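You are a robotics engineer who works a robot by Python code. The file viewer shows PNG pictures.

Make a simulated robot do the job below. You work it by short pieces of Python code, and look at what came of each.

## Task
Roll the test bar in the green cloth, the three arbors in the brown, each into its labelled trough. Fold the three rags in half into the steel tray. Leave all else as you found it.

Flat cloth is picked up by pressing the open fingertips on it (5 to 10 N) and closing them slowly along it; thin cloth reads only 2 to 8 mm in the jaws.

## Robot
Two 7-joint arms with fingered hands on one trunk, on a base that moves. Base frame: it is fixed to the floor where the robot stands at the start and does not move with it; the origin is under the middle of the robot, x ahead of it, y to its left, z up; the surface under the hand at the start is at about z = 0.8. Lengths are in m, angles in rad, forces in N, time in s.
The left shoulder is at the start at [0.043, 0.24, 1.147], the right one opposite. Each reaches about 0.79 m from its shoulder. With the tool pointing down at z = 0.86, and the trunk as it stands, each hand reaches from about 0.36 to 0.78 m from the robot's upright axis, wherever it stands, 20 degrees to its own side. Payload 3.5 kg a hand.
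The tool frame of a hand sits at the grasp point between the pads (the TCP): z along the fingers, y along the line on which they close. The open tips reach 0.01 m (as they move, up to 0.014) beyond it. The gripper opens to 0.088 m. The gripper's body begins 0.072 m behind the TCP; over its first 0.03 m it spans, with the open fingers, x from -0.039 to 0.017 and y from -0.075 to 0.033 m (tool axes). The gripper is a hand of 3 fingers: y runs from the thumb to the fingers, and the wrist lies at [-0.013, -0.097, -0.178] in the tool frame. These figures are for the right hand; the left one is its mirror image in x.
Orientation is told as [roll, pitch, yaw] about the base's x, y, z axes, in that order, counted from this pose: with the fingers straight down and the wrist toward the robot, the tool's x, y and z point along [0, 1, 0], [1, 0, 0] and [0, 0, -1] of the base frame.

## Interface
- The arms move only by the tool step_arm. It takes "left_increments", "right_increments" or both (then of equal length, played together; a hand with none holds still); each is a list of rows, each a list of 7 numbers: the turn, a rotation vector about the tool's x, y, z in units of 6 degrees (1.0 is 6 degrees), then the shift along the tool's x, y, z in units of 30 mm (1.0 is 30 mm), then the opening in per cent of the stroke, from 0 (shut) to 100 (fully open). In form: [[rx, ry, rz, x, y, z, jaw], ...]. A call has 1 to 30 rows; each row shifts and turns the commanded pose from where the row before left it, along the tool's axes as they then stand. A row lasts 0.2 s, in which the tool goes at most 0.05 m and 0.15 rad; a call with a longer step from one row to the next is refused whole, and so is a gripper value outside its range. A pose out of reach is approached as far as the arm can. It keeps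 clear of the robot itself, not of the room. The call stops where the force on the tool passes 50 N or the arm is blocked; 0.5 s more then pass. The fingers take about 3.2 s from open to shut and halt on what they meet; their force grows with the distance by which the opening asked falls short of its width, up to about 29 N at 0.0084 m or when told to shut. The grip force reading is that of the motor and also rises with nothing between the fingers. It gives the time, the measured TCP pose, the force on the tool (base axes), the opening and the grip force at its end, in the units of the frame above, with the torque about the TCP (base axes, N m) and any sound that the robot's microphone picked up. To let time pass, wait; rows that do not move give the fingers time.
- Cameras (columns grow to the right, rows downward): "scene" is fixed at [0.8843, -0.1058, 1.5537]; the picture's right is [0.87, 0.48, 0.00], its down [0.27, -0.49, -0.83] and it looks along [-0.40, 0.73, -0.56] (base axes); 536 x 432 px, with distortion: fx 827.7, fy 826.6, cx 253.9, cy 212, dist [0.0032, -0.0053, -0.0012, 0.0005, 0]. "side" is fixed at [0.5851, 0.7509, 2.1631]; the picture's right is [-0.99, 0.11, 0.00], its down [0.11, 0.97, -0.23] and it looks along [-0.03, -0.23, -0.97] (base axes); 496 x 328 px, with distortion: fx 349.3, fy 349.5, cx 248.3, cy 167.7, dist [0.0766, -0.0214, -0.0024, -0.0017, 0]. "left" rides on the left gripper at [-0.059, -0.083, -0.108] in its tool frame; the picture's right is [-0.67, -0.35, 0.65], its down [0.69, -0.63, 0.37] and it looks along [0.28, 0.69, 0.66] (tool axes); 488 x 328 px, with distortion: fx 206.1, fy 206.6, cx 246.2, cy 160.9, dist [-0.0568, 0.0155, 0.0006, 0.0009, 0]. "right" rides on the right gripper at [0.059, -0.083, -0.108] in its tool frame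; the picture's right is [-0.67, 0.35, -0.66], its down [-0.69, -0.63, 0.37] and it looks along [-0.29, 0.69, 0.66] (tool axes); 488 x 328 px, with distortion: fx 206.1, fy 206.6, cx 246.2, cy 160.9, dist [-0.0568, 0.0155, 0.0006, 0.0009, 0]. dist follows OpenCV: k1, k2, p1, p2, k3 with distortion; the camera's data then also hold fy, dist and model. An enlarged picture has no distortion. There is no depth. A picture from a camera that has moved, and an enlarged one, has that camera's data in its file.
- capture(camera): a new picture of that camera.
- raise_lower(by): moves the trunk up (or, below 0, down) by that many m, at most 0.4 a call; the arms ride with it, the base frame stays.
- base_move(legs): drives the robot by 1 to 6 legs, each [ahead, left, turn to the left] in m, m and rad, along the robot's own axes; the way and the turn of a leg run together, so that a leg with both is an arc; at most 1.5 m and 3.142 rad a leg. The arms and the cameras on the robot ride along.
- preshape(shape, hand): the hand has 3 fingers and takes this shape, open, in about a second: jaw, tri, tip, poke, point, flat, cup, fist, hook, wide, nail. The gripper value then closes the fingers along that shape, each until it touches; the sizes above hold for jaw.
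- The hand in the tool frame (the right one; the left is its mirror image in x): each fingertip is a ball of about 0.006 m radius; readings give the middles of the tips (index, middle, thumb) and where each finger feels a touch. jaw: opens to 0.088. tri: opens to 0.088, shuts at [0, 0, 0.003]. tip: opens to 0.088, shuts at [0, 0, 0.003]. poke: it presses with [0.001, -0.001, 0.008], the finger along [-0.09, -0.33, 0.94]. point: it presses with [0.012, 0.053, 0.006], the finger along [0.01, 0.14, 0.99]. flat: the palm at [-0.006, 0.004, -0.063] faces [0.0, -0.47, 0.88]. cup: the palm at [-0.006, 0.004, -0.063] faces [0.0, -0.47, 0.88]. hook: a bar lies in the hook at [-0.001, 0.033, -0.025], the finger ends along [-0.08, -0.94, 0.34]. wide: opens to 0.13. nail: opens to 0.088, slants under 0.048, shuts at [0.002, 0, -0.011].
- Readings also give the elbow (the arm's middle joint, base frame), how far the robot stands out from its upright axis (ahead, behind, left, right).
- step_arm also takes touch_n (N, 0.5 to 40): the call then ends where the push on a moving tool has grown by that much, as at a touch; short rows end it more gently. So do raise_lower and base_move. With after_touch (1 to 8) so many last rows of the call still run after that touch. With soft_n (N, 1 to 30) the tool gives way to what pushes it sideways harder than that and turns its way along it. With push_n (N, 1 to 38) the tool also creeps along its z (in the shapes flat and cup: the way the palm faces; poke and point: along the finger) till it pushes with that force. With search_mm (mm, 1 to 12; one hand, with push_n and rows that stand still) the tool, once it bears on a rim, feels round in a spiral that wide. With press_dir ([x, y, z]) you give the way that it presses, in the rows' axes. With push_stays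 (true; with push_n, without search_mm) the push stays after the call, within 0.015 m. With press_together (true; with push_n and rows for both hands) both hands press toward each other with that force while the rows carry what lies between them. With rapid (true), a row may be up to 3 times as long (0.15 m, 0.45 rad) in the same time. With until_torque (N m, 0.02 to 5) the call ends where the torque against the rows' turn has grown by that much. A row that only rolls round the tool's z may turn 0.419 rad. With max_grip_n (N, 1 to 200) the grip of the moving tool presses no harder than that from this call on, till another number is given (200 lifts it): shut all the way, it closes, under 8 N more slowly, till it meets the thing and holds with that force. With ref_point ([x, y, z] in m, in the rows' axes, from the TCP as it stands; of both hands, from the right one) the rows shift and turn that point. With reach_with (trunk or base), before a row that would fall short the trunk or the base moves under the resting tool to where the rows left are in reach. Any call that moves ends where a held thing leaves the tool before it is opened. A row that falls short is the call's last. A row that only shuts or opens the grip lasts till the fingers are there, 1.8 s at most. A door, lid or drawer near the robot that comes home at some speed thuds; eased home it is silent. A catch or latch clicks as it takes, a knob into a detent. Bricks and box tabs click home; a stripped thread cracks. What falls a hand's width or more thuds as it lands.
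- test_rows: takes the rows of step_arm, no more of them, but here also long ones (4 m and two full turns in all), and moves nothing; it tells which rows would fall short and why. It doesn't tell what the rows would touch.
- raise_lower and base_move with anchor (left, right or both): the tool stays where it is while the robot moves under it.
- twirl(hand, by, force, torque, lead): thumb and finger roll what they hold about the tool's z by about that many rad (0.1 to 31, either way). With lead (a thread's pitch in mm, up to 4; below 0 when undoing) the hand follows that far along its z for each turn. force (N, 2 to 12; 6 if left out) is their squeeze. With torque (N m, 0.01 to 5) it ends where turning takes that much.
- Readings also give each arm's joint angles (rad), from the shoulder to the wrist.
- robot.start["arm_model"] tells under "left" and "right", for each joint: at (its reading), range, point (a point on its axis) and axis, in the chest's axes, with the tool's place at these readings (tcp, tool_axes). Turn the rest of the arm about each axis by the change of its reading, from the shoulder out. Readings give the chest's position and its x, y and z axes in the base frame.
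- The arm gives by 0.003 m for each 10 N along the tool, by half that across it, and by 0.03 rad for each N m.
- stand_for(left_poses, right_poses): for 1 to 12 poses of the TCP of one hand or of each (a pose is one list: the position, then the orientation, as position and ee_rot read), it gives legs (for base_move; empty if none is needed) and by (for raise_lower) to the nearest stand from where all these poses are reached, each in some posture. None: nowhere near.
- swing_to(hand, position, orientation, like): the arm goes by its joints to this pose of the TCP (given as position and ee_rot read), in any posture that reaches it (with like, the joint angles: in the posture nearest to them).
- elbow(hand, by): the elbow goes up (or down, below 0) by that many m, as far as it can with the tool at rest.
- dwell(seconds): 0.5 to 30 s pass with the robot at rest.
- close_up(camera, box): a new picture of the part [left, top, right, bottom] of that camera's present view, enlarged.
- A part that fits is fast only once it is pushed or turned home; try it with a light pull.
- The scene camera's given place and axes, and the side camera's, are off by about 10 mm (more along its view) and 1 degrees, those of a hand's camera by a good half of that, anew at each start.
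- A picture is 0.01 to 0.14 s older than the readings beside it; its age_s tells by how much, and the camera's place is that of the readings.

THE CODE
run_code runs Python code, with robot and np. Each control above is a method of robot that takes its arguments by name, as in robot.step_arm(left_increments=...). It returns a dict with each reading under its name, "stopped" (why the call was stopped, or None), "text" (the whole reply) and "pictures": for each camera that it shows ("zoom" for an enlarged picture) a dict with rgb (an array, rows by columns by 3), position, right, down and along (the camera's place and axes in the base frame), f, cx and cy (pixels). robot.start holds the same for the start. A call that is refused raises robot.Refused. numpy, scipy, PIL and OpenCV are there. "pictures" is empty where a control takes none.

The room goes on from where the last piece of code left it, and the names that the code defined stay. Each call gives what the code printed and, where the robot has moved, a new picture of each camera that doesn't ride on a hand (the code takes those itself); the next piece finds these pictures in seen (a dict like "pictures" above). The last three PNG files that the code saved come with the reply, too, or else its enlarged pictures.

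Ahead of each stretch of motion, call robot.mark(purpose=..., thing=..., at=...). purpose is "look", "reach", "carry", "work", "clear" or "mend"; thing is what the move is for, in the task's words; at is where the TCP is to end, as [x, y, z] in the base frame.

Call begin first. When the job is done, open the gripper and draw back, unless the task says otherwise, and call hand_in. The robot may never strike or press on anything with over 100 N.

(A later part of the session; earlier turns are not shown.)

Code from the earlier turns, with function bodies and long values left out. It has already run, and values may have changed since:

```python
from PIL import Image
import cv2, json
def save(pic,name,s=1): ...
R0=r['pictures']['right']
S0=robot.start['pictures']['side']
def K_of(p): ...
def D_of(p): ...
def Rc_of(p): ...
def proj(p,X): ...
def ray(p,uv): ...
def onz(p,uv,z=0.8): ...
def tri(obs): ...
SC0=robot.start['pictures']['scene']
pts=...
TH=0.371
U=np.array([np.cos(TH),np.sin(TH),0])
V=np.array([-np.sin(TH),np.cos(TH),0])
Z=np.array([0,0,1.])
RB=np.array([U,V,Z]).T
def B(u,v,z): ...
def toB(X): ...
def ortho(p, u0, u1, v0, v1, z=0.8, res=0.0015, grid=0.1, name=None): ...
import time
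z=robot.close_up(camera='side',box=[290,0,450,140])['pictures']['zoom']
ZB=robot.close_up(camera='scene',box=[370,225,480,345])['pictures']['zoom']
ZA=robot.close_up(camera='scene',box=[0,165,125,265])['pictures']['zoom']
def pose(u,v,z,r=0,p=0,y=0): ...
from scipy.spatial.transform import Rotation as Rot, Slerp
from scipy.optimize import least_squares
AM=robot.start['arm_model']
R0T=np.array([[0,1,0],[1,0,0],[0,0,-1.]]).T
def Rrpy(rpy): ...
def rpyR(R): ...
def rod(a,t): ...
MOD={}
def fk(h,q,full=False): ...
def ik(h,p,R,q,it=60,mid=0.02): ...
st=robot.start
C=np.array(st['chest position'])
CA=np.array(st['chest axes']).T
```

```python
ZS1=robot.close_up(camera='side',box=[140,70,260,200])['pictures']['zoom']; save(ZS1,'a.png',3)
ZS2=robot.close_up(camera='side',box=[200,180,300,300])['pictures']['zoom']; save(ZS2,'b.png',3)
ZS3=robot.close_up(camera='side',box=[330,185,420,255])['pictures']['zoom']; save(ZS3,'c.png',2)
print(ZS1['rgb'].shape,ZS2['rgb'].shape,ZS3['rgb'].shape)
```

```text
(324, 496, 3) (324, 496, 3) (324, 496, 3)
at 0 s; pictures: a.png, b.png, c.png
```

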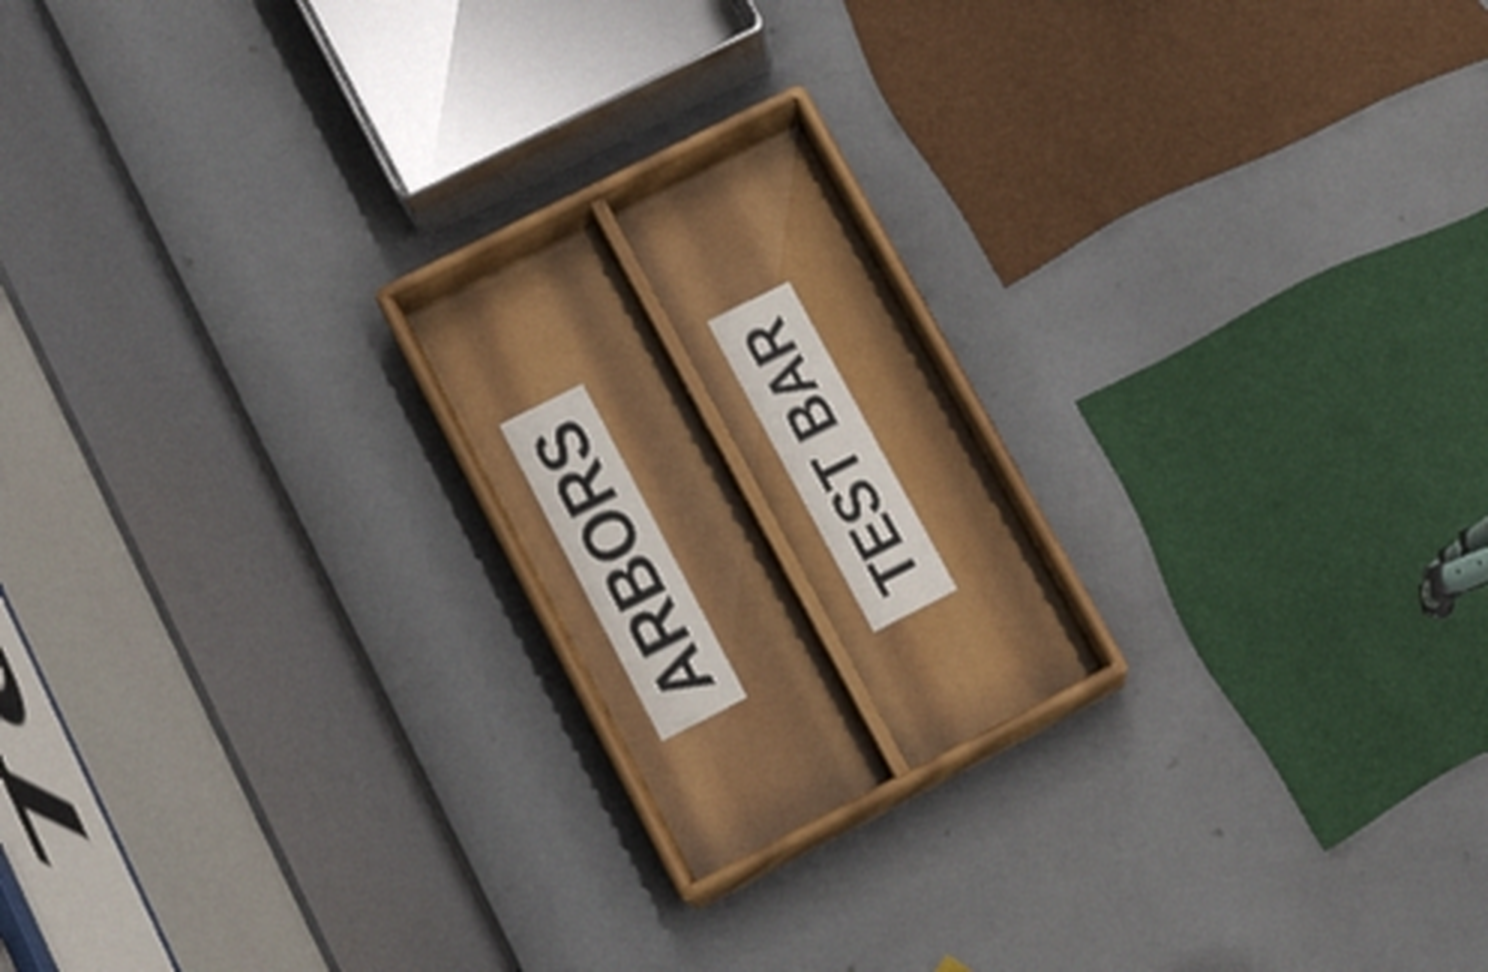

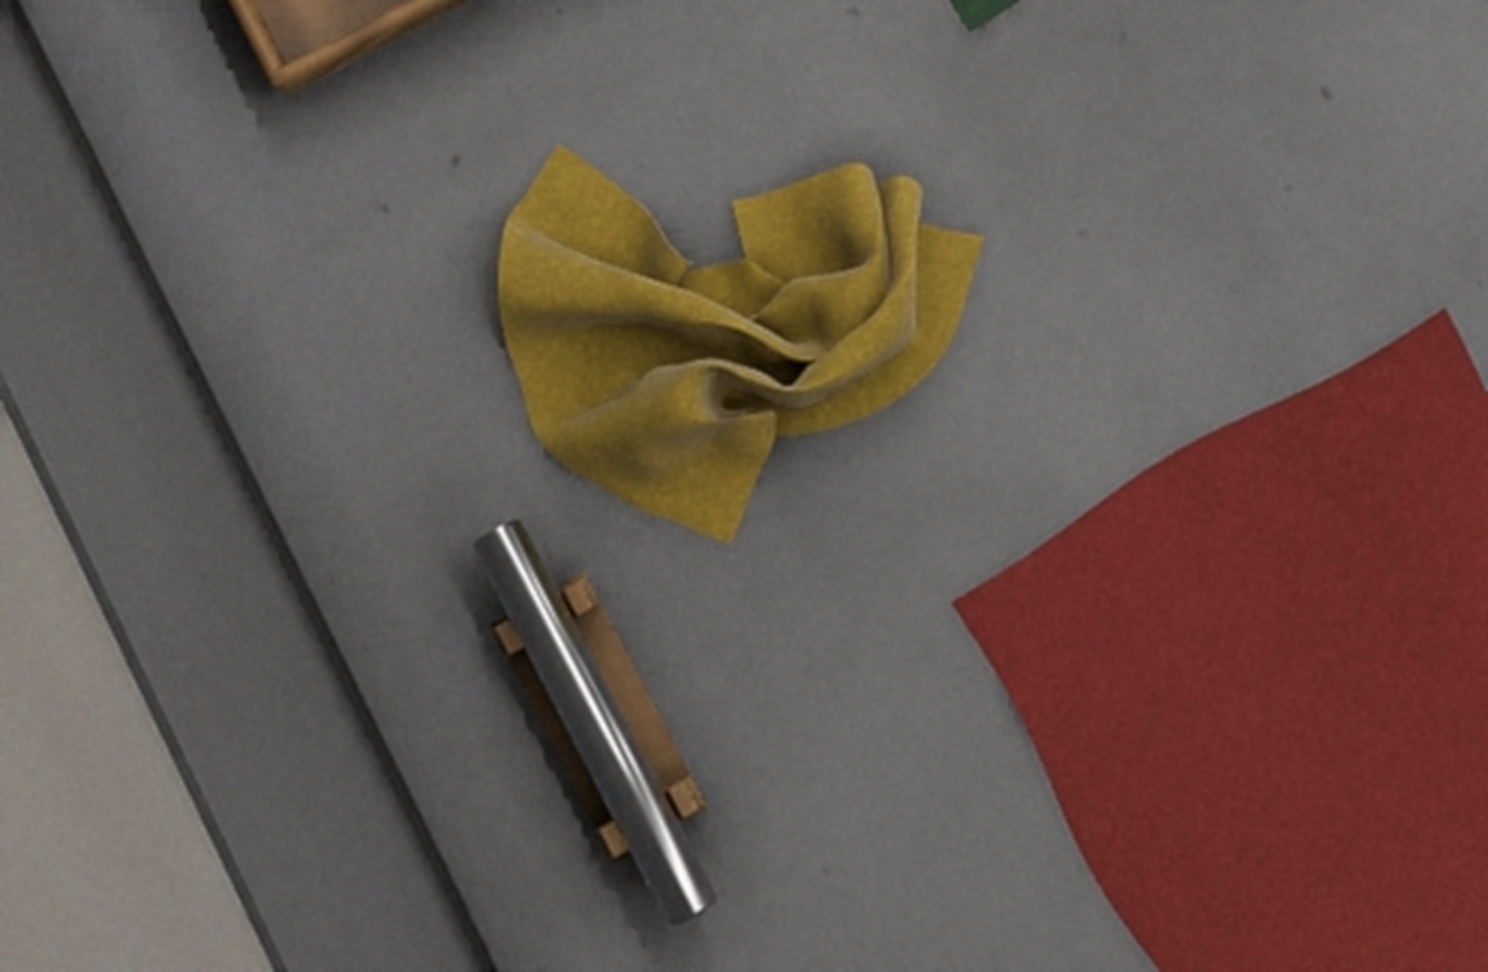

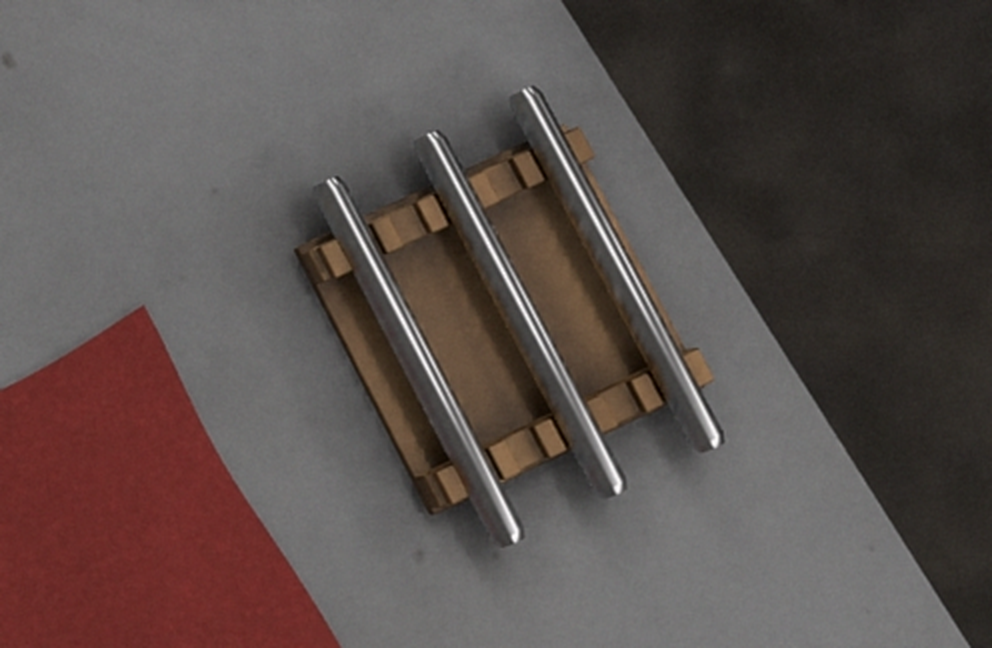

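```python
CAM={'scene':(536,432,827.7,253.9,212.),'side':(496,328,349.3,248.3,167.7),'left':(488,328,206.1,246.2,160.9),'right':(488,328,206.1,246.2,160.9)}
def hires(cam,box=None,s=4):
    W,H,f,cx,cy=CAM[cam]
    if box is None: box=[0,0,W,H]
    l,t,r,b=box; tw,th=W/s,H/s
    nx=max(1,int(np.ceil((r-l)/(tw*0.94)))); ny=max(1,int(np.ceil((b-t)/(th*0.94))))
    out=np.zeros((int((b-t)*s),int((r-l)*s),3),np.uint8); F=f*s; CX=(cx-l+0.5)*s-0.5; CY=(cy-t+0.5)*s-0.5
    for j in range(ny):
        for i in range(nx):
            x=l+(r-l)*(i+0.5)/nx; y=t+(b-t)*(j+0.5)/ny
            x=min(max(x,tw/2),W-tw/2); y=min(max(y,th/2),H-th/2)
            z=robot.close_up(camera=cam,box=[x-tw/2,y-th/2,x+tw/2,y+th/2])['pictures']['zoom']
            k=F/z['f']; M=np.array([[k,0,CX-k*z['cx']],[0,k,CY-k*z['cy']]])
            im=np.asarray(z['rgb']).astype('uint8')
            w=cv2.warpAffine(im,M,(out.shape[1],out.shape[0]),flags=cv2.INTER_CUBIC,borderMode=cv2.BORDER_REPLICATE)
            mk=cv2.warpAffine(np.ones(im.shape[:2],np.uint8),M,(out.shape[1],out.shape[0]),flags=cv2.INTER_NEAREST)>0
            out[mk]=w[mk]
    return dict(rgb=out,position=np.array(z['position']),right=np.array(z['right']),down=np.array(z['down']),along=np.array(z['along']),f=F,cx=CX,cy=CY,cam=cam)
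t0=time.time()
HS0=hires('side',[100,0,450,328],4); save(HS0,'a.png'); print(time.time()-t0)
HC0=hires('scene',None,2); save(HC0,'b.png')
HL0=hires('left',None,3); HR0=hires('right',None,3)
print(time.time()-t0)
save(HL0,'c.png')
```

```text
8.05501937866211
21.56859803199768
at 0 s; pictures: a.png, b.png, c.png
```

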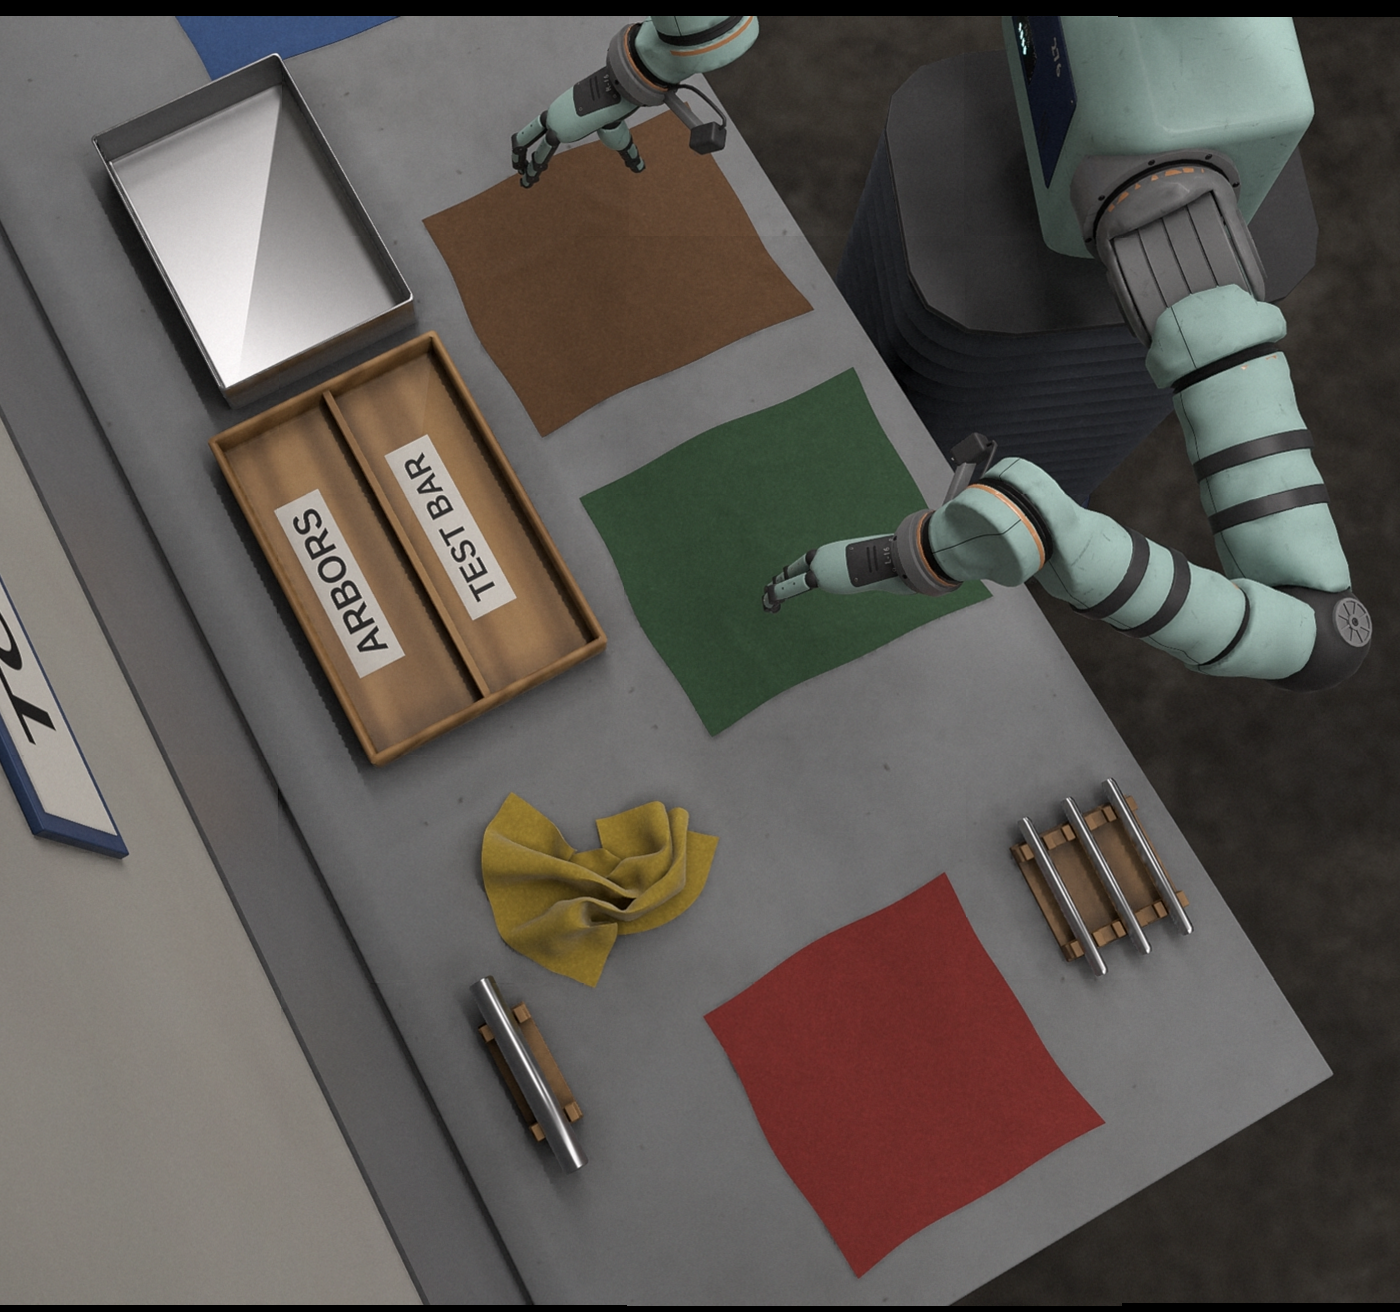

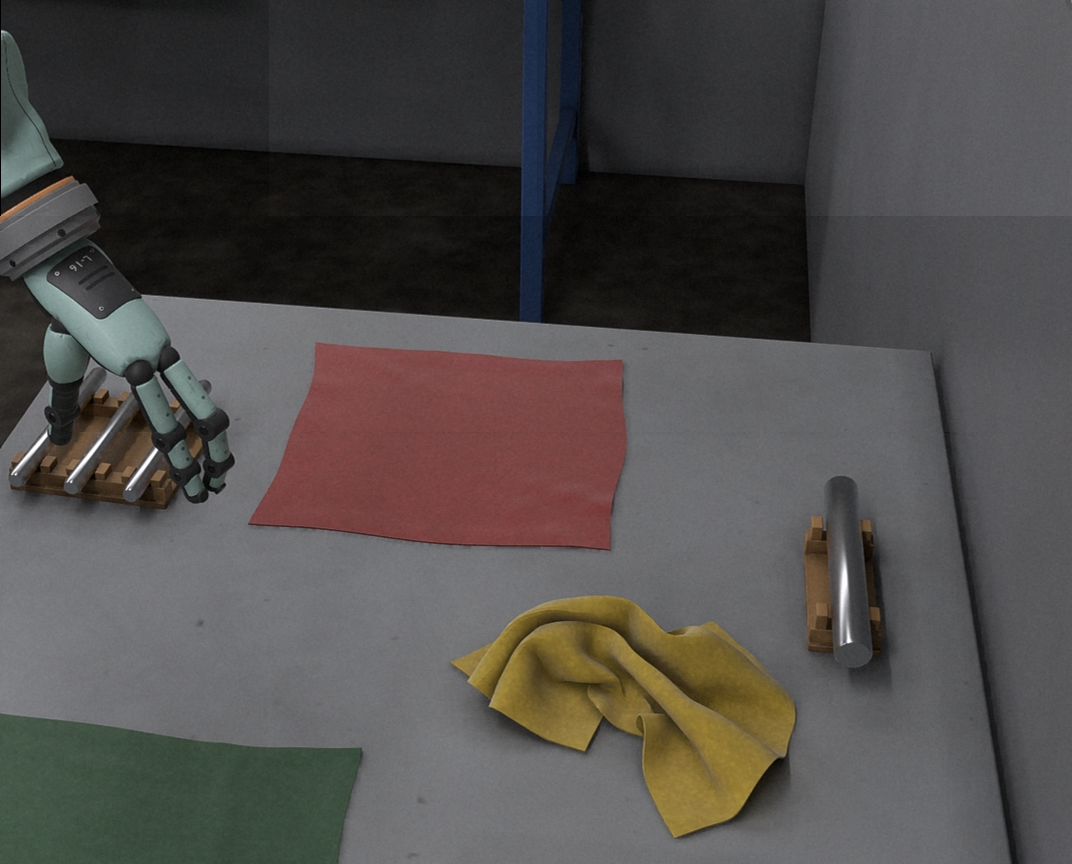

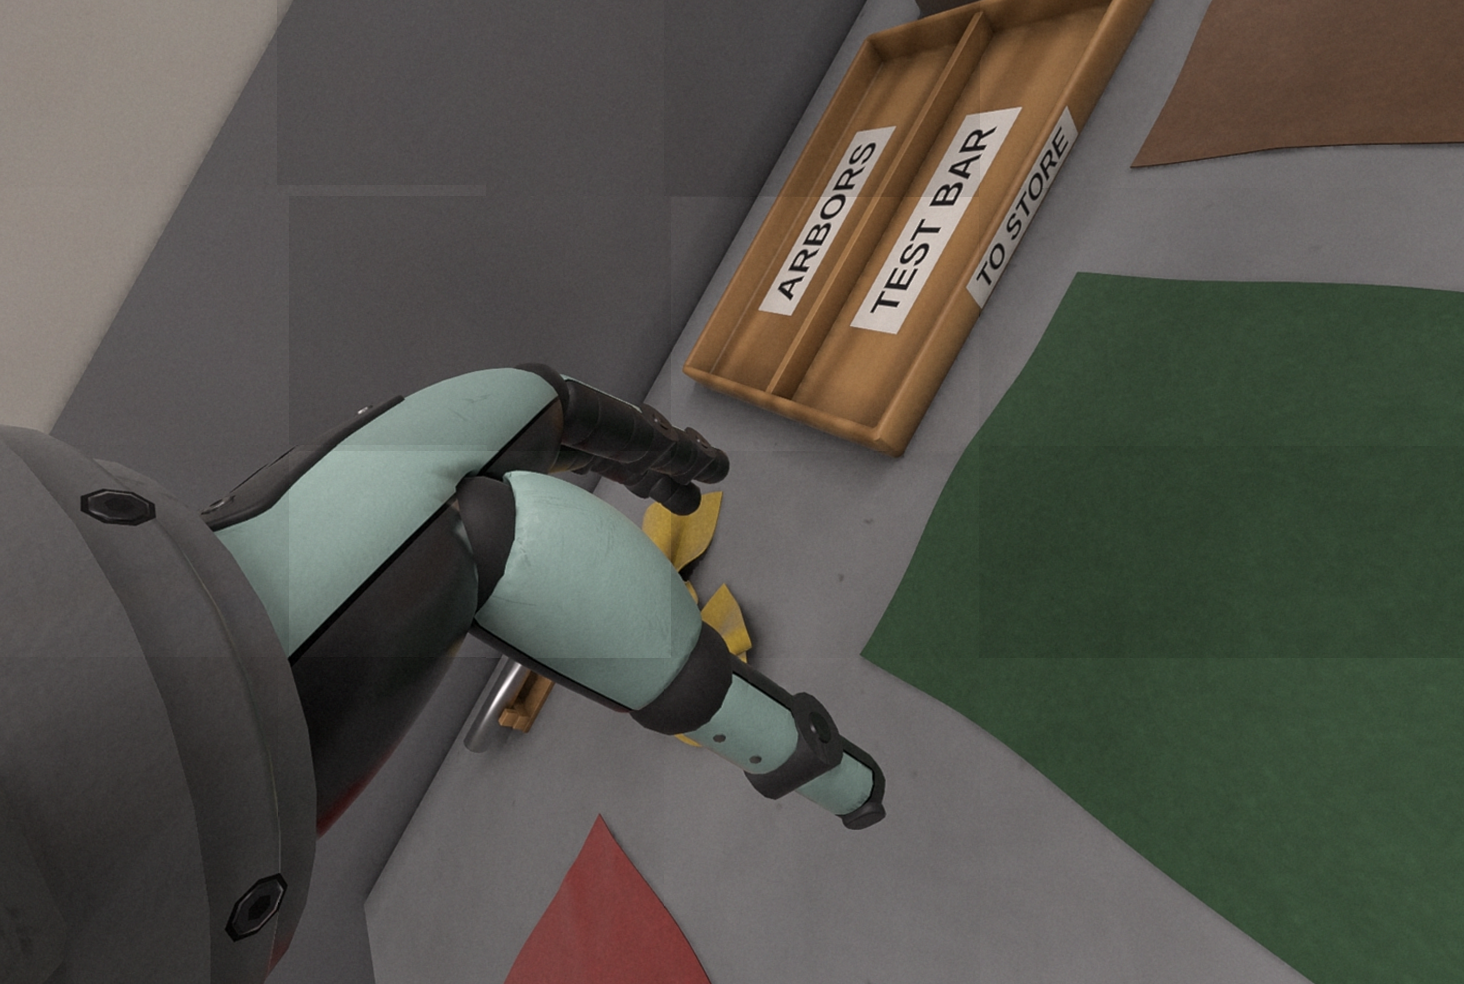

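```python
def tips_world(st,h):
    return np.array(st[h+'_position'])+np.array(st[h+'_fingertips'])@Rrpy(st[h+'_ee_rot']).T
def draw(p,X,name,col=(255,0,0),rad=None,s=1):
    im=np.ascontiguousarray(np.asarray(p['rgb']).astype('uint8')).copy()
    X=np.atleast_2d(X)
    for x,uv in zip(X,proj(p,X)):
        r=4 if rad is None else int(rad*p['f']/((x-p['position'])@np.array(p['along'])))
        cv2.circle(im,(int(round(uv[0])),int(round(uv[1]))),max(r,2),col,1)
    save({'rgb':im},name,s)
draw(HR0,tips_world(st,'right'),'a.png',rad=0.006)
print(proj(HR0,tips_world(st,'right')),proj(HL0,tips_world(st,'left')),proj(HC0,tips_world(st,'left')),proj(HS0,tips_world(st,'left')),proj(HS0,tips_world(st,'right')))
```

```text
[[777.4649 462.2066]
 [804.2394 491.6729]
 [629.7232 809.3385]] [[702.4881 460.5371]
 [673.8038 492.379 ]
 [851.7378 810.2823]] [[196.2973 481.3704]
 [214.802  470.7226]
 [ 58.5059 424.7101]] [[778.989  589.9962]
 [779.6542 606.7237]
 [897.8168 582.2588]] [[530.6163 183.1608]
 [527.6178 171.1426]
 [640.1584 166.7301]]
at 0 s; pictures: a.png
```

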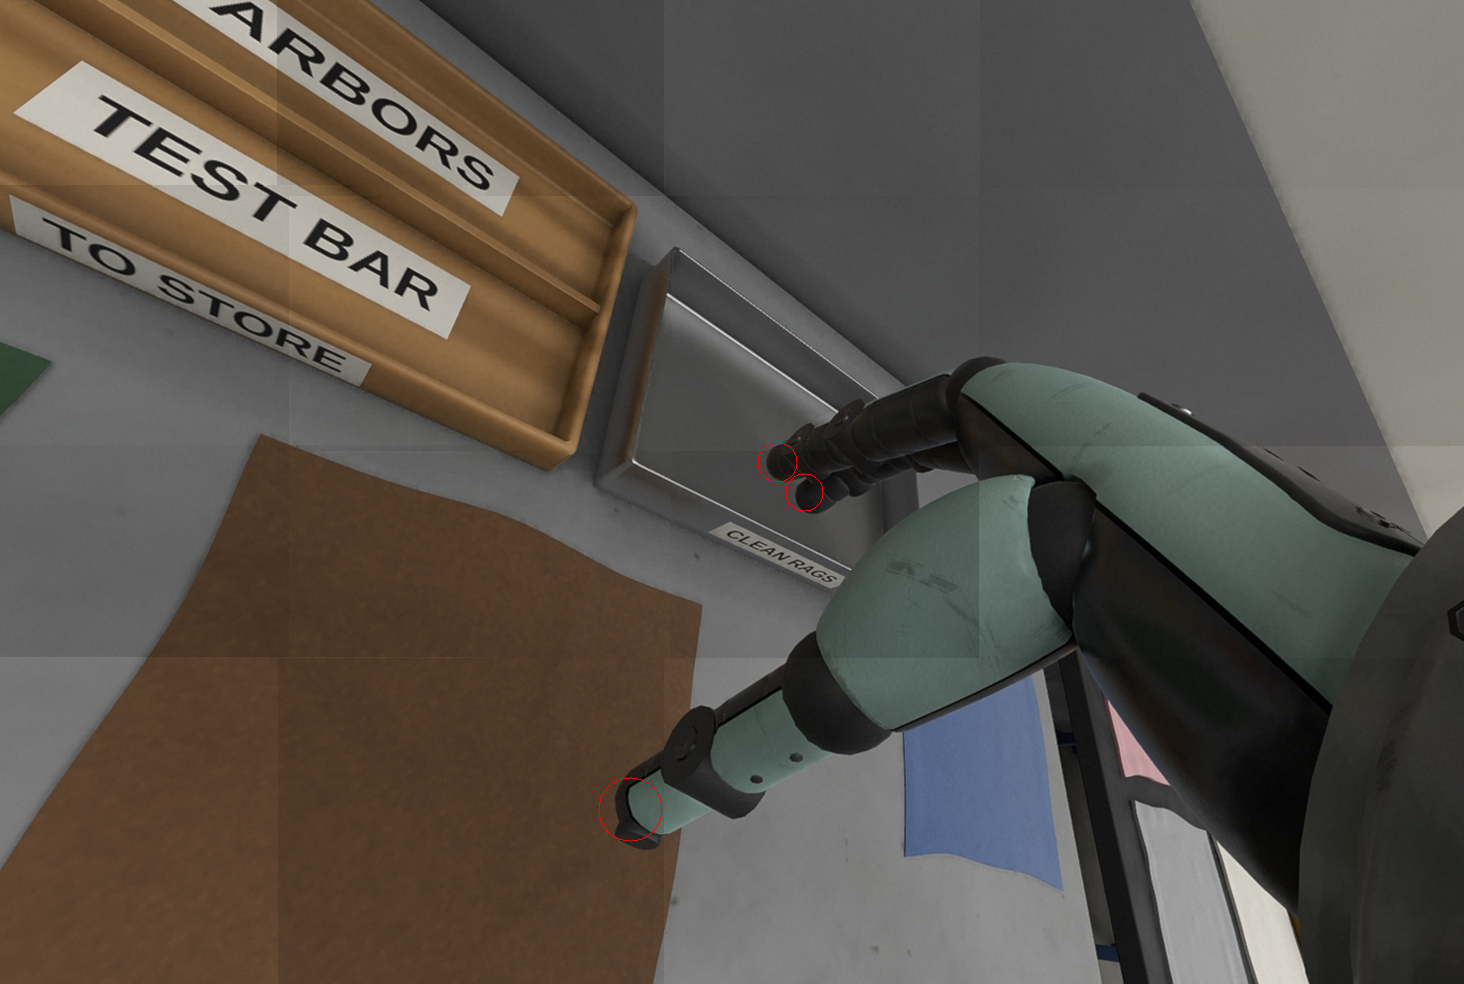

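```python
CORR={c:np.zeros(6) for c in CAM}
def corr(p,c=None):
    c=CORR[p['cam']] if c is None else c
    q=dict(p); R=Rc_of(p)
    q['position']=np.array(p['position'])+R.T@c[:3]
    R2=Rot.from_rotvec(c[3:]).as_matrix()@R
    q['right'],q['down'],q['along']=R2; return q
def subpix(p,uv,w=5):
    g=cv2.cvtColor(p['rgb'],cv2.COLOR_RGB2LAB).astype(np.float32)
    x,y=int(uv[0]),int(uv[1]); pat=g[max(0,y-8):y+9,max(0,x-8):x+9].reshape(-1,3)
    w_=np.linalg.svd(pat-pat.mean(0),full_matrices=False)[2][0]
    gg=cv2.GaussianBlur((g@w_).astype(np.float32),(0,0),0.8)
    c=np.array([[uv]],np.float32); cv2.cornerSubPix(gg,c,(w,w),(-1,-1),(3,40,0.01))
    return c[0,0].astype(float) if np.linalg.norm(c[0,0]-uv)<2.5 else np.array(uv,float)
OBS=[]
def add(p,d,sig=1.0,ref=True):
    for k,uv in d.items(): OBS.append((p,k,subpix(p,uv) if ref else np.array(uv,float),sig))
add(HS0,dict(bFR=(422,219),bFL=(542,437),bNL=(814,309),gFR=(580,497),gFL=(712,738),gNR=(853,367),gNL=(992,595),rNR=(945,872),rNL=(1105,1123),rFL=(859,1278),rFR=(703,1017),
 tFR=(384,454),tNR=(427,434),tNL=(516,598),tFL=(472,620),aFR=(274,510),aNR=(318,489),aNL=(404,655),aFL=(360,678),yC=(512,792),yB=(597,820),yA=(718,837),yD=(595,987)))
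add(HS0,dict(s1=(886,767),s2=(460,800),s3=(424,823),kFL=(225,388),kNL=(411,298)),1.5,False)
add(HL0,dict(bFL=(1131,166),gFR=(1078,272),gFL=(861,654),rFR=(600,814),tFR=(968,114),tNR=(1021,107),tNL=(897,334),tFL=(850,325),aFR=(858,131),aNR=(896,126),aNL=(791,316),aFL=(758,309),yC=(722,491),yB=(724,583)))
add(HR0,dict(gFR=(51,361),bFL=(261,434),bFR=(702,605),tFL=(82,61),tNL=(14,113),tFR=(471,286),tNR=(447,339),aFR=(520,177),aNR=(503,216)))
add(HR0,dict(kFL=(678,249),kNL=(632,460)),1.5,False)
add(HC0,dict(rNL=(317,343),rFL=(622,360),rFR=(611,549),rNR=(249,523),gFL=(362,748),yA=(451,663),yB=(586,751),yC=(675,837),yD=(712,622)))
add(HC0,dict(s1=(200,623)),1.5,False)
KN=[]
tl=tips_world(st,'left');tr=tips_world(st,'right')
KN+=[(HC0,tl[0],(195,489),3),(HC0,tl[1],(213,479),3),(HC0,tl[2],(60,432),3),(HS0,tr[0],(528,181),2),(HS0,tr[1],(523,168),3),(HS0,tr[2],(638,166),2),(HS0,tl[1],(773,606),3)]
KN+=[(HL0,tl[0],(711,465),4),(HL0,tl[1],(683,497),4),(HR0,tr[0],(783,463),4),(HR0,tr[1],(811,495),4)]
def BA(z0p=(0.8,0.02),verbose=True):
    global CORR,PT,Z0
    names=sorted({o[1] for o in OBS}); cams=list(CAM)
    X0=[]
    for n in names:
        ob=[(o[0],o[2]) for o in OBS if o[1]==n]
        X0.append(tri(ob)[0] if len(ob)>1 else onz(*ob[0])[0])
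    x0=np.r_[np.zeros(24),0.8,np.ravel(X0)]
    def res(x):
        cc={c:x[6*i:6*i+6] for i,c in enumerate(cams)}; z0=x[24]; P=x[25:].reshape(-1,3); r=[]; ch={}
        def g(p):
            if id(p) not in ch: ch[id(p)]=corr(p,cc[p['cam']])
            return ch[id(p)]
        for p,k,uv,s in OBS: r+=list((proj(g(p),P[names.index(k)])[0]-uv)/s)
        for p,X,uv,s in KN: r+=list((proj(g(p),X)[0]-uv)/s)
        for c in cams:
            sp,sr=(0.008,0.012) if c in('scene','side') else (0.004,0.007)
            r+=list(cc[c][:3]/np.array([sp,sp,1.5*sp]))+list(cc[c][3:]/sr)
        r.append((z0-z0p[0])/z0p[1])
        for n,p in zip(names,P):
            if n[0] in 'bgr': r.append((p[2]-z0-0.0015)/0.001)
            if n[0]=='s': r.append((p[2]-z0)/0.0005)
        return np.array(r)
    s=least_squares(res,x0,loss='soft_l1',f_scale=2,x_scale=0.01)
    CORR={c:s.x[6*i:6*i+6] for i,c in enumerate(cams)}; Z0=s.x[24]; PT=dict(zip(names,s.x[25:].reshape(-1,3)))
    if verbose:
        print('z0',Z0,'rms',np.sqrt(np.mean(s.fun**2)))
        for c in cams: print(c,CORR[c])
        for n in names: print(n,toB(PT[n]),[np.round(proj(corr(o[0]),PT[n])[0]-o[2],1).tolist() for o in OBS if o[1]==n])
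        print([np.round(proj(corr(p),X)[0]-uv,1).tolist() for p,X,uv,s_ in KN])
BA()
for z,c in [(ZB,'scene'),(ZA,'scene'),(ZS1,'side'),(ZS2,'side'),(ZS3,'side')]: z['cam']=c
def dn(uv,s): return (np.array(uv,float)+0.5)/s-0.5
X,e=tri([(corr(ZB),dn((545,738),2)),(corr(ZS2),dn((498,535),3))]); print('bar right end',toB(X),e)
X2=onz(corr(ZS2),dn((692,908),3),X[2])[0]; print('bar left end',toB(X2), toB(onz(corr(ZB),dn((502,130),2),X[2])[0]))
print('dia',137/2/ZB['f']*((X-corr(ZB)['position'])@corr(ZB)['along']))
for a,b,c in [((64,648),(524,96),(711,441)),((302,680),(428,141),(613,488)),((554,712),(328,187),(511,537))]:
    X,e=tri([(corr(ZA),dn(a,2)),(corr(ZS3),dn(b,2))]); print('arbor',toB(X),e,toB(onz(corr(ZS3),dn(c,2),X[2])[0]),58/2/ZA['f']*((X-corr(ZA)['position'])@corr(ZA)['along']))
```

```text
z0 0.8005439906514995 rms 0.34611546068746113
scene [ 0.0052  0.0005  0.0007 -0.0084  0.0056  0.014 ]
side [ 0.002  -0.0036 -0.0016  0.0044 -0.0028  0.0071]
left [-0.0021 -0.0001 -0.0102 -0.0062 -0.0023 -0.0027]
right [-0.0019 -0.0011 -0.0023  0.0045 -0.0009  0.0046]
aFL [0.8767 0.1105 0.8072] [[0.0, 0.0], [0.0, -0.0]]
aFR [ 0.8795 -0.0887  0.8073] [[0.2, -0.1], [-0.3, 0.2], [0.1, 0.1]]
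aNL [0.8266 0.1101 0.8071] [[0.1, 0.2], [0.1, -0.1]]
aNR [ 0.8296 -0.0896  0.8071] [[0.2, 0.2], [-0.1, -0.0], [0.2, 0.1]]
bFL [ 0.5996 -0.036   0.8023] [[-0.3, -0.1], [0.1, 0.2], [-0.0, 0.0]]
bFR [ 0.6011 -0.3188  0.8021] [[0.0, 0.3], [0.2, 0.1]]
bNL [ 0.2757 -0.0327  0.802 ] [[-0.0, -0.0]]
gFL [0.5933 0.324  0.8033] [[0.7, -0.3], [0.1, 0.5], [0.8, 0.8]]
gFR [0.5954 0.0405 0.8016] [[-0.2, -0.3], [-0.0, -0.2], [-0.2, -0.1]]
gNL [0.27   0.3271 0.802 ] [[0.0, -0.0]]
gNR [0.2717 0.0437 0.802 ] [[-0.0, 0.0]]
kFL [ 0.867  -0.2124  0.8514] [[-0.5, -1.0], [-1.0, -0.2]]
kNL [ 0.6565 -0.2158  0.8478] [[0.3, 0.5], [0.4, 0.1]]
rFL [0.7132 0.8259 0.8026] [[0.4, 0.1], [0.2, 0.7]]
rFR [0.7294 0.5557 0.8011] [[-0.6, -0.0], [-0.1, -0.3], [-0.6, -0.8]]
rNL [0.4411 0.8141 0.8021] [[-0.2, 0.2], [-0.3, -0.0]]
rNR [0.4557 0.544  0.8016] [[-0.2, -0.3], [0.0, -0.4]]
s1 [0.4545 0.4291 0.8005] [[-0.4, -0.2], [-0.2, -0.5]]
s2 [0.8421 0.2653 0.8005] [[0.0, -0.0]]
s3 [0.8833 0.2693 0.8005] [[0.0, -0.0]]
tFL [0.7504 0.109  0.8074] [[0.1, 0.0], [-0.3, -0.1], [-0.1, 0.2]]
tFR [ 0.7538 -0.0908  0.8073] [[0.0, 0.0], [0.1, 0.0], [0.1, -0.1]]
tNL [0.7007 0.1081 0.8072] [[0.0, 0.1], [0.1, -0.1], [-0.0, -0.0]]
tNR [ 0.7041 -0.0919  0.807 ] [[0.2, 0.3], [0.2, -0.0], [0.2, -0.1]]
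yA [0.6345 0.4139 0.8021] [[0.0, -0.0], [0.0, 0.0]]
yB [0.7333 0.3436 0.8028] [[-0.2, 0.0], [0.2, 0.0], [-0.0, -0.2]]
yC [0.7942 0.2812 0.8016] [[-0.2, 0.3], [0.1, -0.2], [-0.2, -0.0]]
yD [0.8073 0.4849 0.8022] [[0.3, -0.1], [0.2, 0.0]]
[[-0.2, 0.9], [0.6, 0.5], [-1.4, -0.6], [-0.1, -0.6], [2.0, 0.3], [-0.4, -1.2], [0.5, 0.3], [-1.3, 1.1], [-0.7, -0.7], [0.1, 0.7], [-1.8, -2.2]]
bar right end [0.9    0.4326 0.8289] [array([-0.6, -0.1]), array([-0.1,  0.1])]
bar left end [0.8952 0.6171 0.8289] [0.8961 0.6247 0.8289]
dia 0.024955879611705204
arbor [0.2766 0.5421 0.8227] [array([-0.1, -0. ]), array([-0.,  0.])] [0.2843 0.6972 0.8227] 0.010271149310094898
arbor [0.3217 0.5397 0.8225] [array([0.5, 0.1]), array([ 0.2, -0.1])] [0.3298 0.6948 0.8225] 0.010212471268714262
arbor [0.3688 0.5369 0.8229] [array([0.3, 0.1]), array([ 0.1, -0.1])] [0.377  0.6921 0.8229] 0.010146580355952863
at 0 s; pictures: none, as the robot has not moved
```

```python
def cur(st,h): return np.array(st[h+'_position']),Rrpy(st[h+'_ee_rot'])
def row_between(p0,R0,p1,R1,jaw):
    return list(Rot.from_matrix(R0.T@R1).as_rotvec()/np.radians(6))+list(R0.T@(p1-p0)/0.03)+[float(jaw)]
p0,R0_=cur(st,'left')
for x in [0.72,0.76,0.8,0.85,0.9,0.95,1.0]:
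    for pit in [0,-0.5]:
        r=robot.test_rows(left_increments=[row_between(p0,R0_,np.array([x,0.24,0.83]),Rrpy([0,pit,0]),100)])
        print(x,pit,r['text'])
S=corr(HS0)
for z in [0.5,0.6,0.7,0.8,0.9]:
    print(z,onz(S,[(885,130),(912,275),(990,333),(1150,322),(1305,160),(1319,232),(940,58)],z)[:,:2].round(3).tolist())
```

```text
0.72 0 every row is in reach
left fingertips at the last pose, as now bent (base frame): [[0.768, 0.234, 0.83], [0.769, 0.248, 0.829], [0.669, 0.239, 0.831]]
0.72 -0.5 every row is in reach
left fingertips at the last pose, as now bent (base frame): [[0.763, 0.234, 0.854], [0.764, 0.248, 0.853], [0.675, 0.239, 0.807]]
0.76 0 left hand would fall short: row 1 (row 1: the arm is stretched; short by 0.019 m and 0.0 rad; the last pose is in reach with the trunk moved by -0.1 m; with reach_with the robot looks for a place from which the rows are in reach)
left fingertips at the last pose, as now bent (base frame): [[0.808, 0.234, 0.83], [0.809, 0.248, 0.829], [0.709, 0.239, 0.831]]
0.76 -0.5 every row is in reach
left fingertips at the last pose, as now bent (base frame): [[0.803, 0.234, 0.854], [0.804, 0.248, 0.853], [0.715, 0.239, 0.807]]
0.8 0 left hand would fall short: row 1 (row 1: the arm is stretched; short by 0.062 m and 0.0 rad; the last pose is in reach with the trunk moved by -0.2 m; with reach_with the robot looks for a place from which the rows are in reach)
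left fingertips at the last pose, as now bent (base frame): [[0.848, 0.234, 0.83], [0.849, 0.248, 0.829], [0.749, 0.239, 0.831]]
0.8 -0.5 left hand would fall short: row 1 (row 1: the arm is stretched; short by 0.007 m and 0.0 rad; the last pose is in reach with the trunk moved by -0.1 m; with reach_with the robot looks for a place from which the rows are in reach)
left fingertips at the last pose, as now bent (base frame): [[0.843, 0.234, 0.854], [0.844, 0.248, 0.853], [0.755, 0.239, 0.807]]
0.85 0 left hand would fall short: row 1 (row 1: the arm is stretched; short by 0.116 m and 0.0 rad; the last pose is in reach with the trunk moved by -0.2 m; with reach_with the robot looks for a place from which the rows are in reach)
left fingertips at the last pose, as now bent (base frame): [[0.898, 0.234, 0.83], [0.899, 0.248, 0.829], [0.799, 0.239, 0.831]]
0.85 -0.5 left hand would fall short: row 1 (row 1: the arm is stretched; short by 0.06 m and 0.035 rad; the last pose is in reach with the trunk moved by -0.15 m; with reach_with the robot looks for a place from which the rows are in reach)
left fingertips at the last pose, as now bent (base frame): [[0.893, 0.234, 0.854], [0.894, 0.248, 0.853], [0.805, 0.239, 0.807]]
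0.9 0 left hand would fall short: row 1 (row 1: the arm is stretched; short by 0.169 m and 0.0 rad; no clear posture reaches the last pose from here; it does with the base 0.2 m ahead and 0.0 to the left; with reach_with the robot looks for a place from which the rows are in reach)
left fingertips at the last pose, as now bent (base frame): [[0.948, 0.234, 0.83], [0.949, 0.248, 0.829], [0.849, 0.239, 0.831]]
0.9 -0.5 left hand would fall short: row 1 (row 1: the arm is stretched; short by 0.114 m and 0.087 rad; the last pose is in reach with the trunk moved by -0.15 m; with reach_with the robot looks for a place from which the rows are in reach)
left fingertips at the last pose, as now bent (base frame): [[0.943, 0.234, 0.854], [0.944, 0.248, 0.853], [0.855, 0.239, 0.807]]
0.95 0 left hand would fall short: row 1 (row 1: the arm is stretched; short by 0.221 m and 0.0 rad; no clear posture reaches the last pose from here; it does with the base 0.2 m ahead and 0.0 to the left and the trunk moved by -0.15; with reach_with the robot looks for a place from which the rows are in reach)
left fingertips at the last pose, as now bent (base frame): [[0.998, 0.234, 0.83], [0.999, 0.248, 0.829], [0.899, 0.239, 0.831]]
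0.95 -0.5 left hand would fall short: row 1 (row 1: the arm is stretched; short by 0.168 m and 0.122 rad; no clear posture reaches the last pose from here; it does with the base 0.1 m ahead and 0.0 to the left and the trunk moved by -0.15; with reach_with the robot looks for a place from which the rows are in reach)
left fingertips at the last pose, as now bent (base frame): [[0.993, 0.233, 0.854], [0.994, 0.247, 0.853], [0.905, 0.239, 0.807]]
1.0 0 left hand would fall short: row 1 (row 1: the arm is stretched; short by 0.274 m and 0.0 rad; no clear posture reaches the last pose from here; it does with the base 0.3 m ahead and 0.0 to the left; with reach_with the robot looks for a place from which the rows are in reach)
left fingertips at the last pose, as now bent (base frame): [[1.048, 0.233, 0.83], [1.049, 0.247, 0.829], [0.949, 0.239, 0.831]]
1.0 -0.5 left hand would fall short: row 1 (row 1: the arm is stretched; short by 0.223 m and 0.157 rad; no clear posture reaches the last pose from here; it does with the base 0.2 m ahead and 0.0 to the left and the trunk moved by -0.15; with reach_with the robot looks for a place from which the rows are in reach)
left fingertips at the last pose, as now bent (base frame): [[1.043, 0.233, 0.854], [1.044, 0.247, 0.853], [0.955, 0.239, 0.807]]
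0.5 [[0.067, -0.33], [0.064, -0.115], [-0.023, -0.023], [-0.233, -0.017], [-0.486, -0.227], [-0.481, -0.12], [-0.025, -0.432]]
0.6 [[0.098, -0.266], [0.095, -0.064], [0.013, 0.023], [-0.184, 0.029], [-0.421, -0.168], [-0.417, -0.068], [0.012, -0.361]]
0.7 [[0.129, -0.201], [0.127, -0.012], [0.05, 0.069], [-0.135, 0.075], [-0.357, -0.11], [-0.353, -0.016], [0.048, -0.29]]
0.8 [[0.16, -0.136], [0.158, 0.04], [0.086, 0.116], [-0.086, 0.121], [-0.293, -0.051], [-0.289, 0.036], [0.085, -0.219]]
0.9 [[0.191, -0.071], [0.189, 0.092], [0.122, 0.162], [-0.037, 0.167], [-0.229, 0.007], [-0.225, 0.088], [0.121, -0.148]]
at 0 s; pictures: scene, side
```

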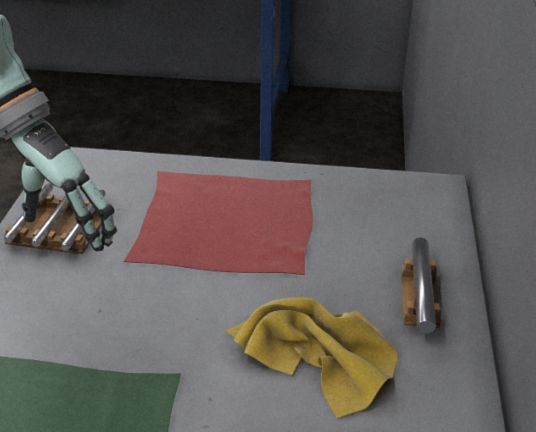

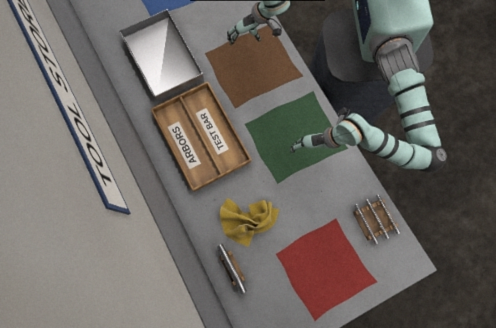

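```python
print([toB(x).round(4).tolist() for x in onz(S,[(1333,1074),(1100,706),(838,287),(700,75)],Z0)])
ST=robot.start
def upd(r,show=True):
    global ST
    ST=r
    if show: summary(r)
    return r
def summary(r):
    print('t=%.1f'%r['clock'],'stopped:',r['stopped'])
    for h in ['left','right']:
        e=rpyR(RB.T@Rrpy(r[h+'_ee_rot']))
        print(' ',h,'pos',toB(r[h+'_position']),'rpy',e.round(3),'F',toB(r[h+'_ft_force']).round(1),'T',toB(r[h+'_ft_torque']).round(2),'w',r[h+'_gripper_width'],'gf',r[h+'_gripper_force'],'q',np.round(r[h+'_joint angles'],2))
    x,y,t=r['robot x, y, heading']; print('  base',toB([x,y,0])[:2],round(t-TH,3),'chest',toB(r['chest position']),'pitch',round(-np.arcsin(r['chest axes'][0][2]),3),r['trunk travel left (down, up)'])
    known=('clock','left_','right_','trunk','robot x','stands','chest')
    for l in r['text'].split('\n'):
        if not l.startswith(known) or 'touch' in l: print('  >',l)
def RBt(r=0,p=0,y=0): return RB@Rrpy([r,p,y])     # tool orientation from bench-frame angles
def drive(u,v,hd,**kw):
    x,y,t=ST['robot x, y, heading']; d=B(u,v,0)[:2]-np.array([x,y]); dt=(hd+TH)-t
    if abs(dt)<0.004: dt=0.0
    # an arc leg: constant twist that ends at the wanted place
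    dl=np.array([[np.cos(t),np.sin(t)],[-np.sin(t),np.cos(t)]])@d
    if dt!=0:
        M=np.array([[np.sin(dt),-(1-np.cos(dt))],[1-np.cos(dt),np.sin(dt)]])/dt; dl=np.linalg.solve(M,dl)
    return upd(robot.base_move(legs=[[float(dl[0]),float(dl[1]),float(dt)]],**kw))
robot.mark(purpose='reach',thing='test bar',at=B(0.898,0.527,0.829).tolist())
t0=time.time()
drive(-0.012,0.29,-0.37)
upd(robot.raise_lower(by=-0.12)); print(time.time()-t0)
```

```text
[[0.2265, 0.8765, 0.8005], [0.2335, 0.4745, 0.8005], [0.2394, -0.0437, 0.8005], [0.2481, -0.3383, 0.8005]]
t=2.5 stopped: None
  left pos [0.4747 0.579  1.0393] rpy [-0.004  0.002 -0.378] F [-0.1 -0.2 -1.3] T [-0.05  0.06  0.04] w 0.0877 gf 0.2 q [-0.45  1.32  0.95  2.26  1.92 -1.63  0.88]
  right pos [0.4806 0.138  1.0466] rpy [-0.004  0.002 -0.376] F [-2.4  0.5 -1.1] T [-0.12 -0.44 -0.06] w 0.0877 gf 0.0 q [ 1.95  0.61 -1.43  1.72 -2.46  1.71 -2.08]
  base [-0.009   0.2916] -0.378 chest [0.0061 0.2901 1.1482] pitch 0.142 [-0.225, 0.229]
t=4.6 stopped: None
  left pos [0.4729 0.5779 0.9209] rpy [-0.004  0.002 -0.378] F [ 0.4  0.5 -1.8] T [-0.05  0.08 -0.04] w 0.0877 gf 0.1 q [-0.76  1.22  1.41  2.36  2.04 -1.49  0.78]
  right pos [0.4786 0.1367 0.9286] rpy [ 0.002  0.    -0.376] F [-0.4 -0.5 -2.8] T [ 0.18 -0.37 -0.13] w 0.0877 gf 0.1 q [ 2.4   0.7  -1.66  1.91 -2.21  1.56 -1.83]
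  base [-0.009   0.2915] -0.378 chest [0.0548 0.2687 1.0145] pitch 0.323 [-0.105, 0.349]
3.431964159011841
at 5 s; pictures: scene, side
```

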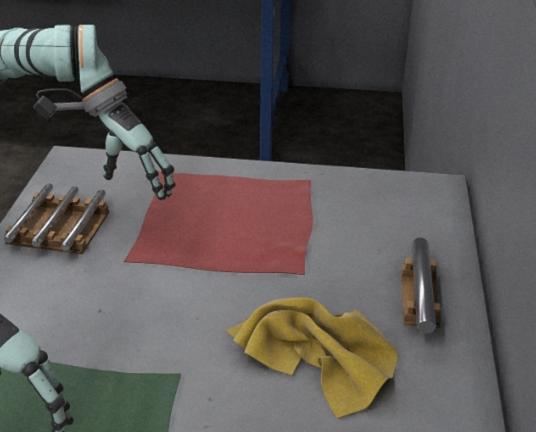

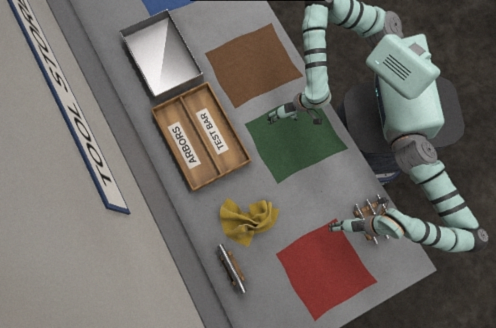

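```python
from scipy.interpolate import PchipInterpolator, CubicSpline
JAW={'left':100.,'right':100.}
CMD={h:cur(ST,h) for h in JAW}
def W(u,v,z,r=0,p=0,y=0,jaw=None): return (B(u,v,z),RBt(r,p,y),jaw)
def pct(w): return float(np.clip(w/0.088*100,0,100))
def curve(h,wps,start=None):
    p0,R0=cur(ST,h) if start is None else start
    P=[p0]+[w[0] for w in wps]; Rs=[R0]+[w[1] for w in wps]; J=[JAW[h]]
    for w in wps: J.append(J[-1] if w[2] is None else w[2])
    rv=np.array([Rot.from_matrix(R@R0.T).as_rotvec() for R in Rs]); P=np.array(P)
    d=np.linalg.norm(np.diff(P,axis=0),axis=1)+0.2*np.linalg.norm(np.diff(rv,axis=0),axis=1)+1e-4
    s=np.r_[0,np.cumsum(d)]; L=s[-1]; s/=L
    fp=PchipInterpolator(s,P@RB); fr=PchipInterpolator(s,rv)
    return (lambda t:(RB@fp(t),Rot.from_rotvec(fr(t)).as_matrix()@R0,float(np.interp(t,s,J)))),L,s
def ease(n,a=0.2,b=0.3):
    t=np.linspace(0,1,400); v=np.minimum(1,np.minimum(0.25+t/a*0.75 if a else 1,0.15+(1-t)/b*0.85 if b else 1))*np.ones(400)
    s=np.r_[0,np.cumsum((v[1:]+v[:-1])/2)]; s/=s[-1]; return np.interp(np.linspace(0,1,n+1),t,s)
def rows_from(seq):
    return [row_between(a[0],a[1],b[0],b[1],b[2]) for a,b in zip(seq[:-1],seq[1:])]
def plan(wl=None,wr=None,speed=0.18,n=None,start=None,a=0.2,b=0.3):
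    cs={h:curve(h,w,None if start is None else start[h]) for h,w in (('left',wl),('right',wr)) if w}
    L=max(c[1] for c in cs.values())
    if n is None: n=max(3,int(np.ceil(L/speed/0.2*1.25)))
    while True:
        seq={h:[c[0](t) for t in ease(n,a,b)] for h,c in cs.items()}
        rows={h:rows_from(s) for h,s in seq.items()}
        ok=all(np.linalg.norm(r[:3])*np.radians(6)<0.145 and np.linalg.norm(r[3:6])*0.03<0.048 for h in rows for r in rows[h])
        if ok: return rows,seq
        n+=1
def kwrows(rows,i=0,j=None): return {h+'_increments':[[float(x) for x in r] for r in rows[h][i:j]] for h in rows}
def test(rows):
    n=len(next(iter(rows.values())))
    if n>30:
        rows={h:rows[h][:30] for h in rows}; print('only first 30 of',n)
    t=robot.test_rows(**kwrows(rows))['text']; print(n,'rows:',[l for l in t.split('\n') if 'fingertips' not in l]); return t.startswith('every row')
def run(rows,hold=0,show=True,**kw):
    rows={h:list(r)+[[0,0,0,0,0,0,r[-1][6]]]*hold for h,r in rows.items()}
    n=len(next(iter(rows.values())))
    for i in range(0,n,30):
        r=robot.step_arm(**kwrows(rows,i,i+30),**kw); upd(r,False)
        for h in rows: JAW[h]=rows[h][min(i+29,n-1)][6]
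        if r['stopped']: break
    if show: summary(r)
    return r
def go(wl=None,wr=None,speed=0.18,n=None,hold=0,check=True,a=0.2,b=0.3,show=True,**kw):
    rows,seq=plan(wl,wr,speed,n,a=a,b=b)
    if check and not test(rows): raise RuntimeError('not in reach')
    return run(rows,hold,show,**kw)
BAR=(0.8977,0.527,0.829); by=0.024
for pit in [0,-0.2,-0.35]:
    rows,seq=plan([W(0.80,0.535,0.93,0,pit,by*0,60),W(BAR[0]-0.015,BAR[1],0.875,0,pit,by,55),W(*BAR,0,pit,by,55)]); print(pit); test(rows)
```

```text
0
20 rows: ['left hand would fall short: row 15, 16, 17, 18, 19 (row 15: joint 1, 2 at its end (1 is at the shoulder); short by 0.034 m and 0.0 rad; the last pose is in reach with the trunk moved by -0.05 m; with reach_with the robot looks for a place from which the rows are in reach)']
-0.2
20 rows: ['left hand would fall short: row 16, 17, 18, 19 (row 16: joint 1, 2 at its end (1 is at the shoulder); short by 0.022 m and 0.0 rad; another posture of the arm reaches the last pose; with reach_with the robot looks for a place from which the rows are in reach)']
-0.35
21 rows: ['left hand would fall short: row 17, 18, 19, 20, 21 (row 17: joint 1, 2 at its end (1 is at the shoulder); short by 0.003 m and 0.0 rad; another posture of the arm reaches the last pose; with reach_with the robot looks for a place from which the rows are in reach)']
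at 5 s; pictures: scene, side
```

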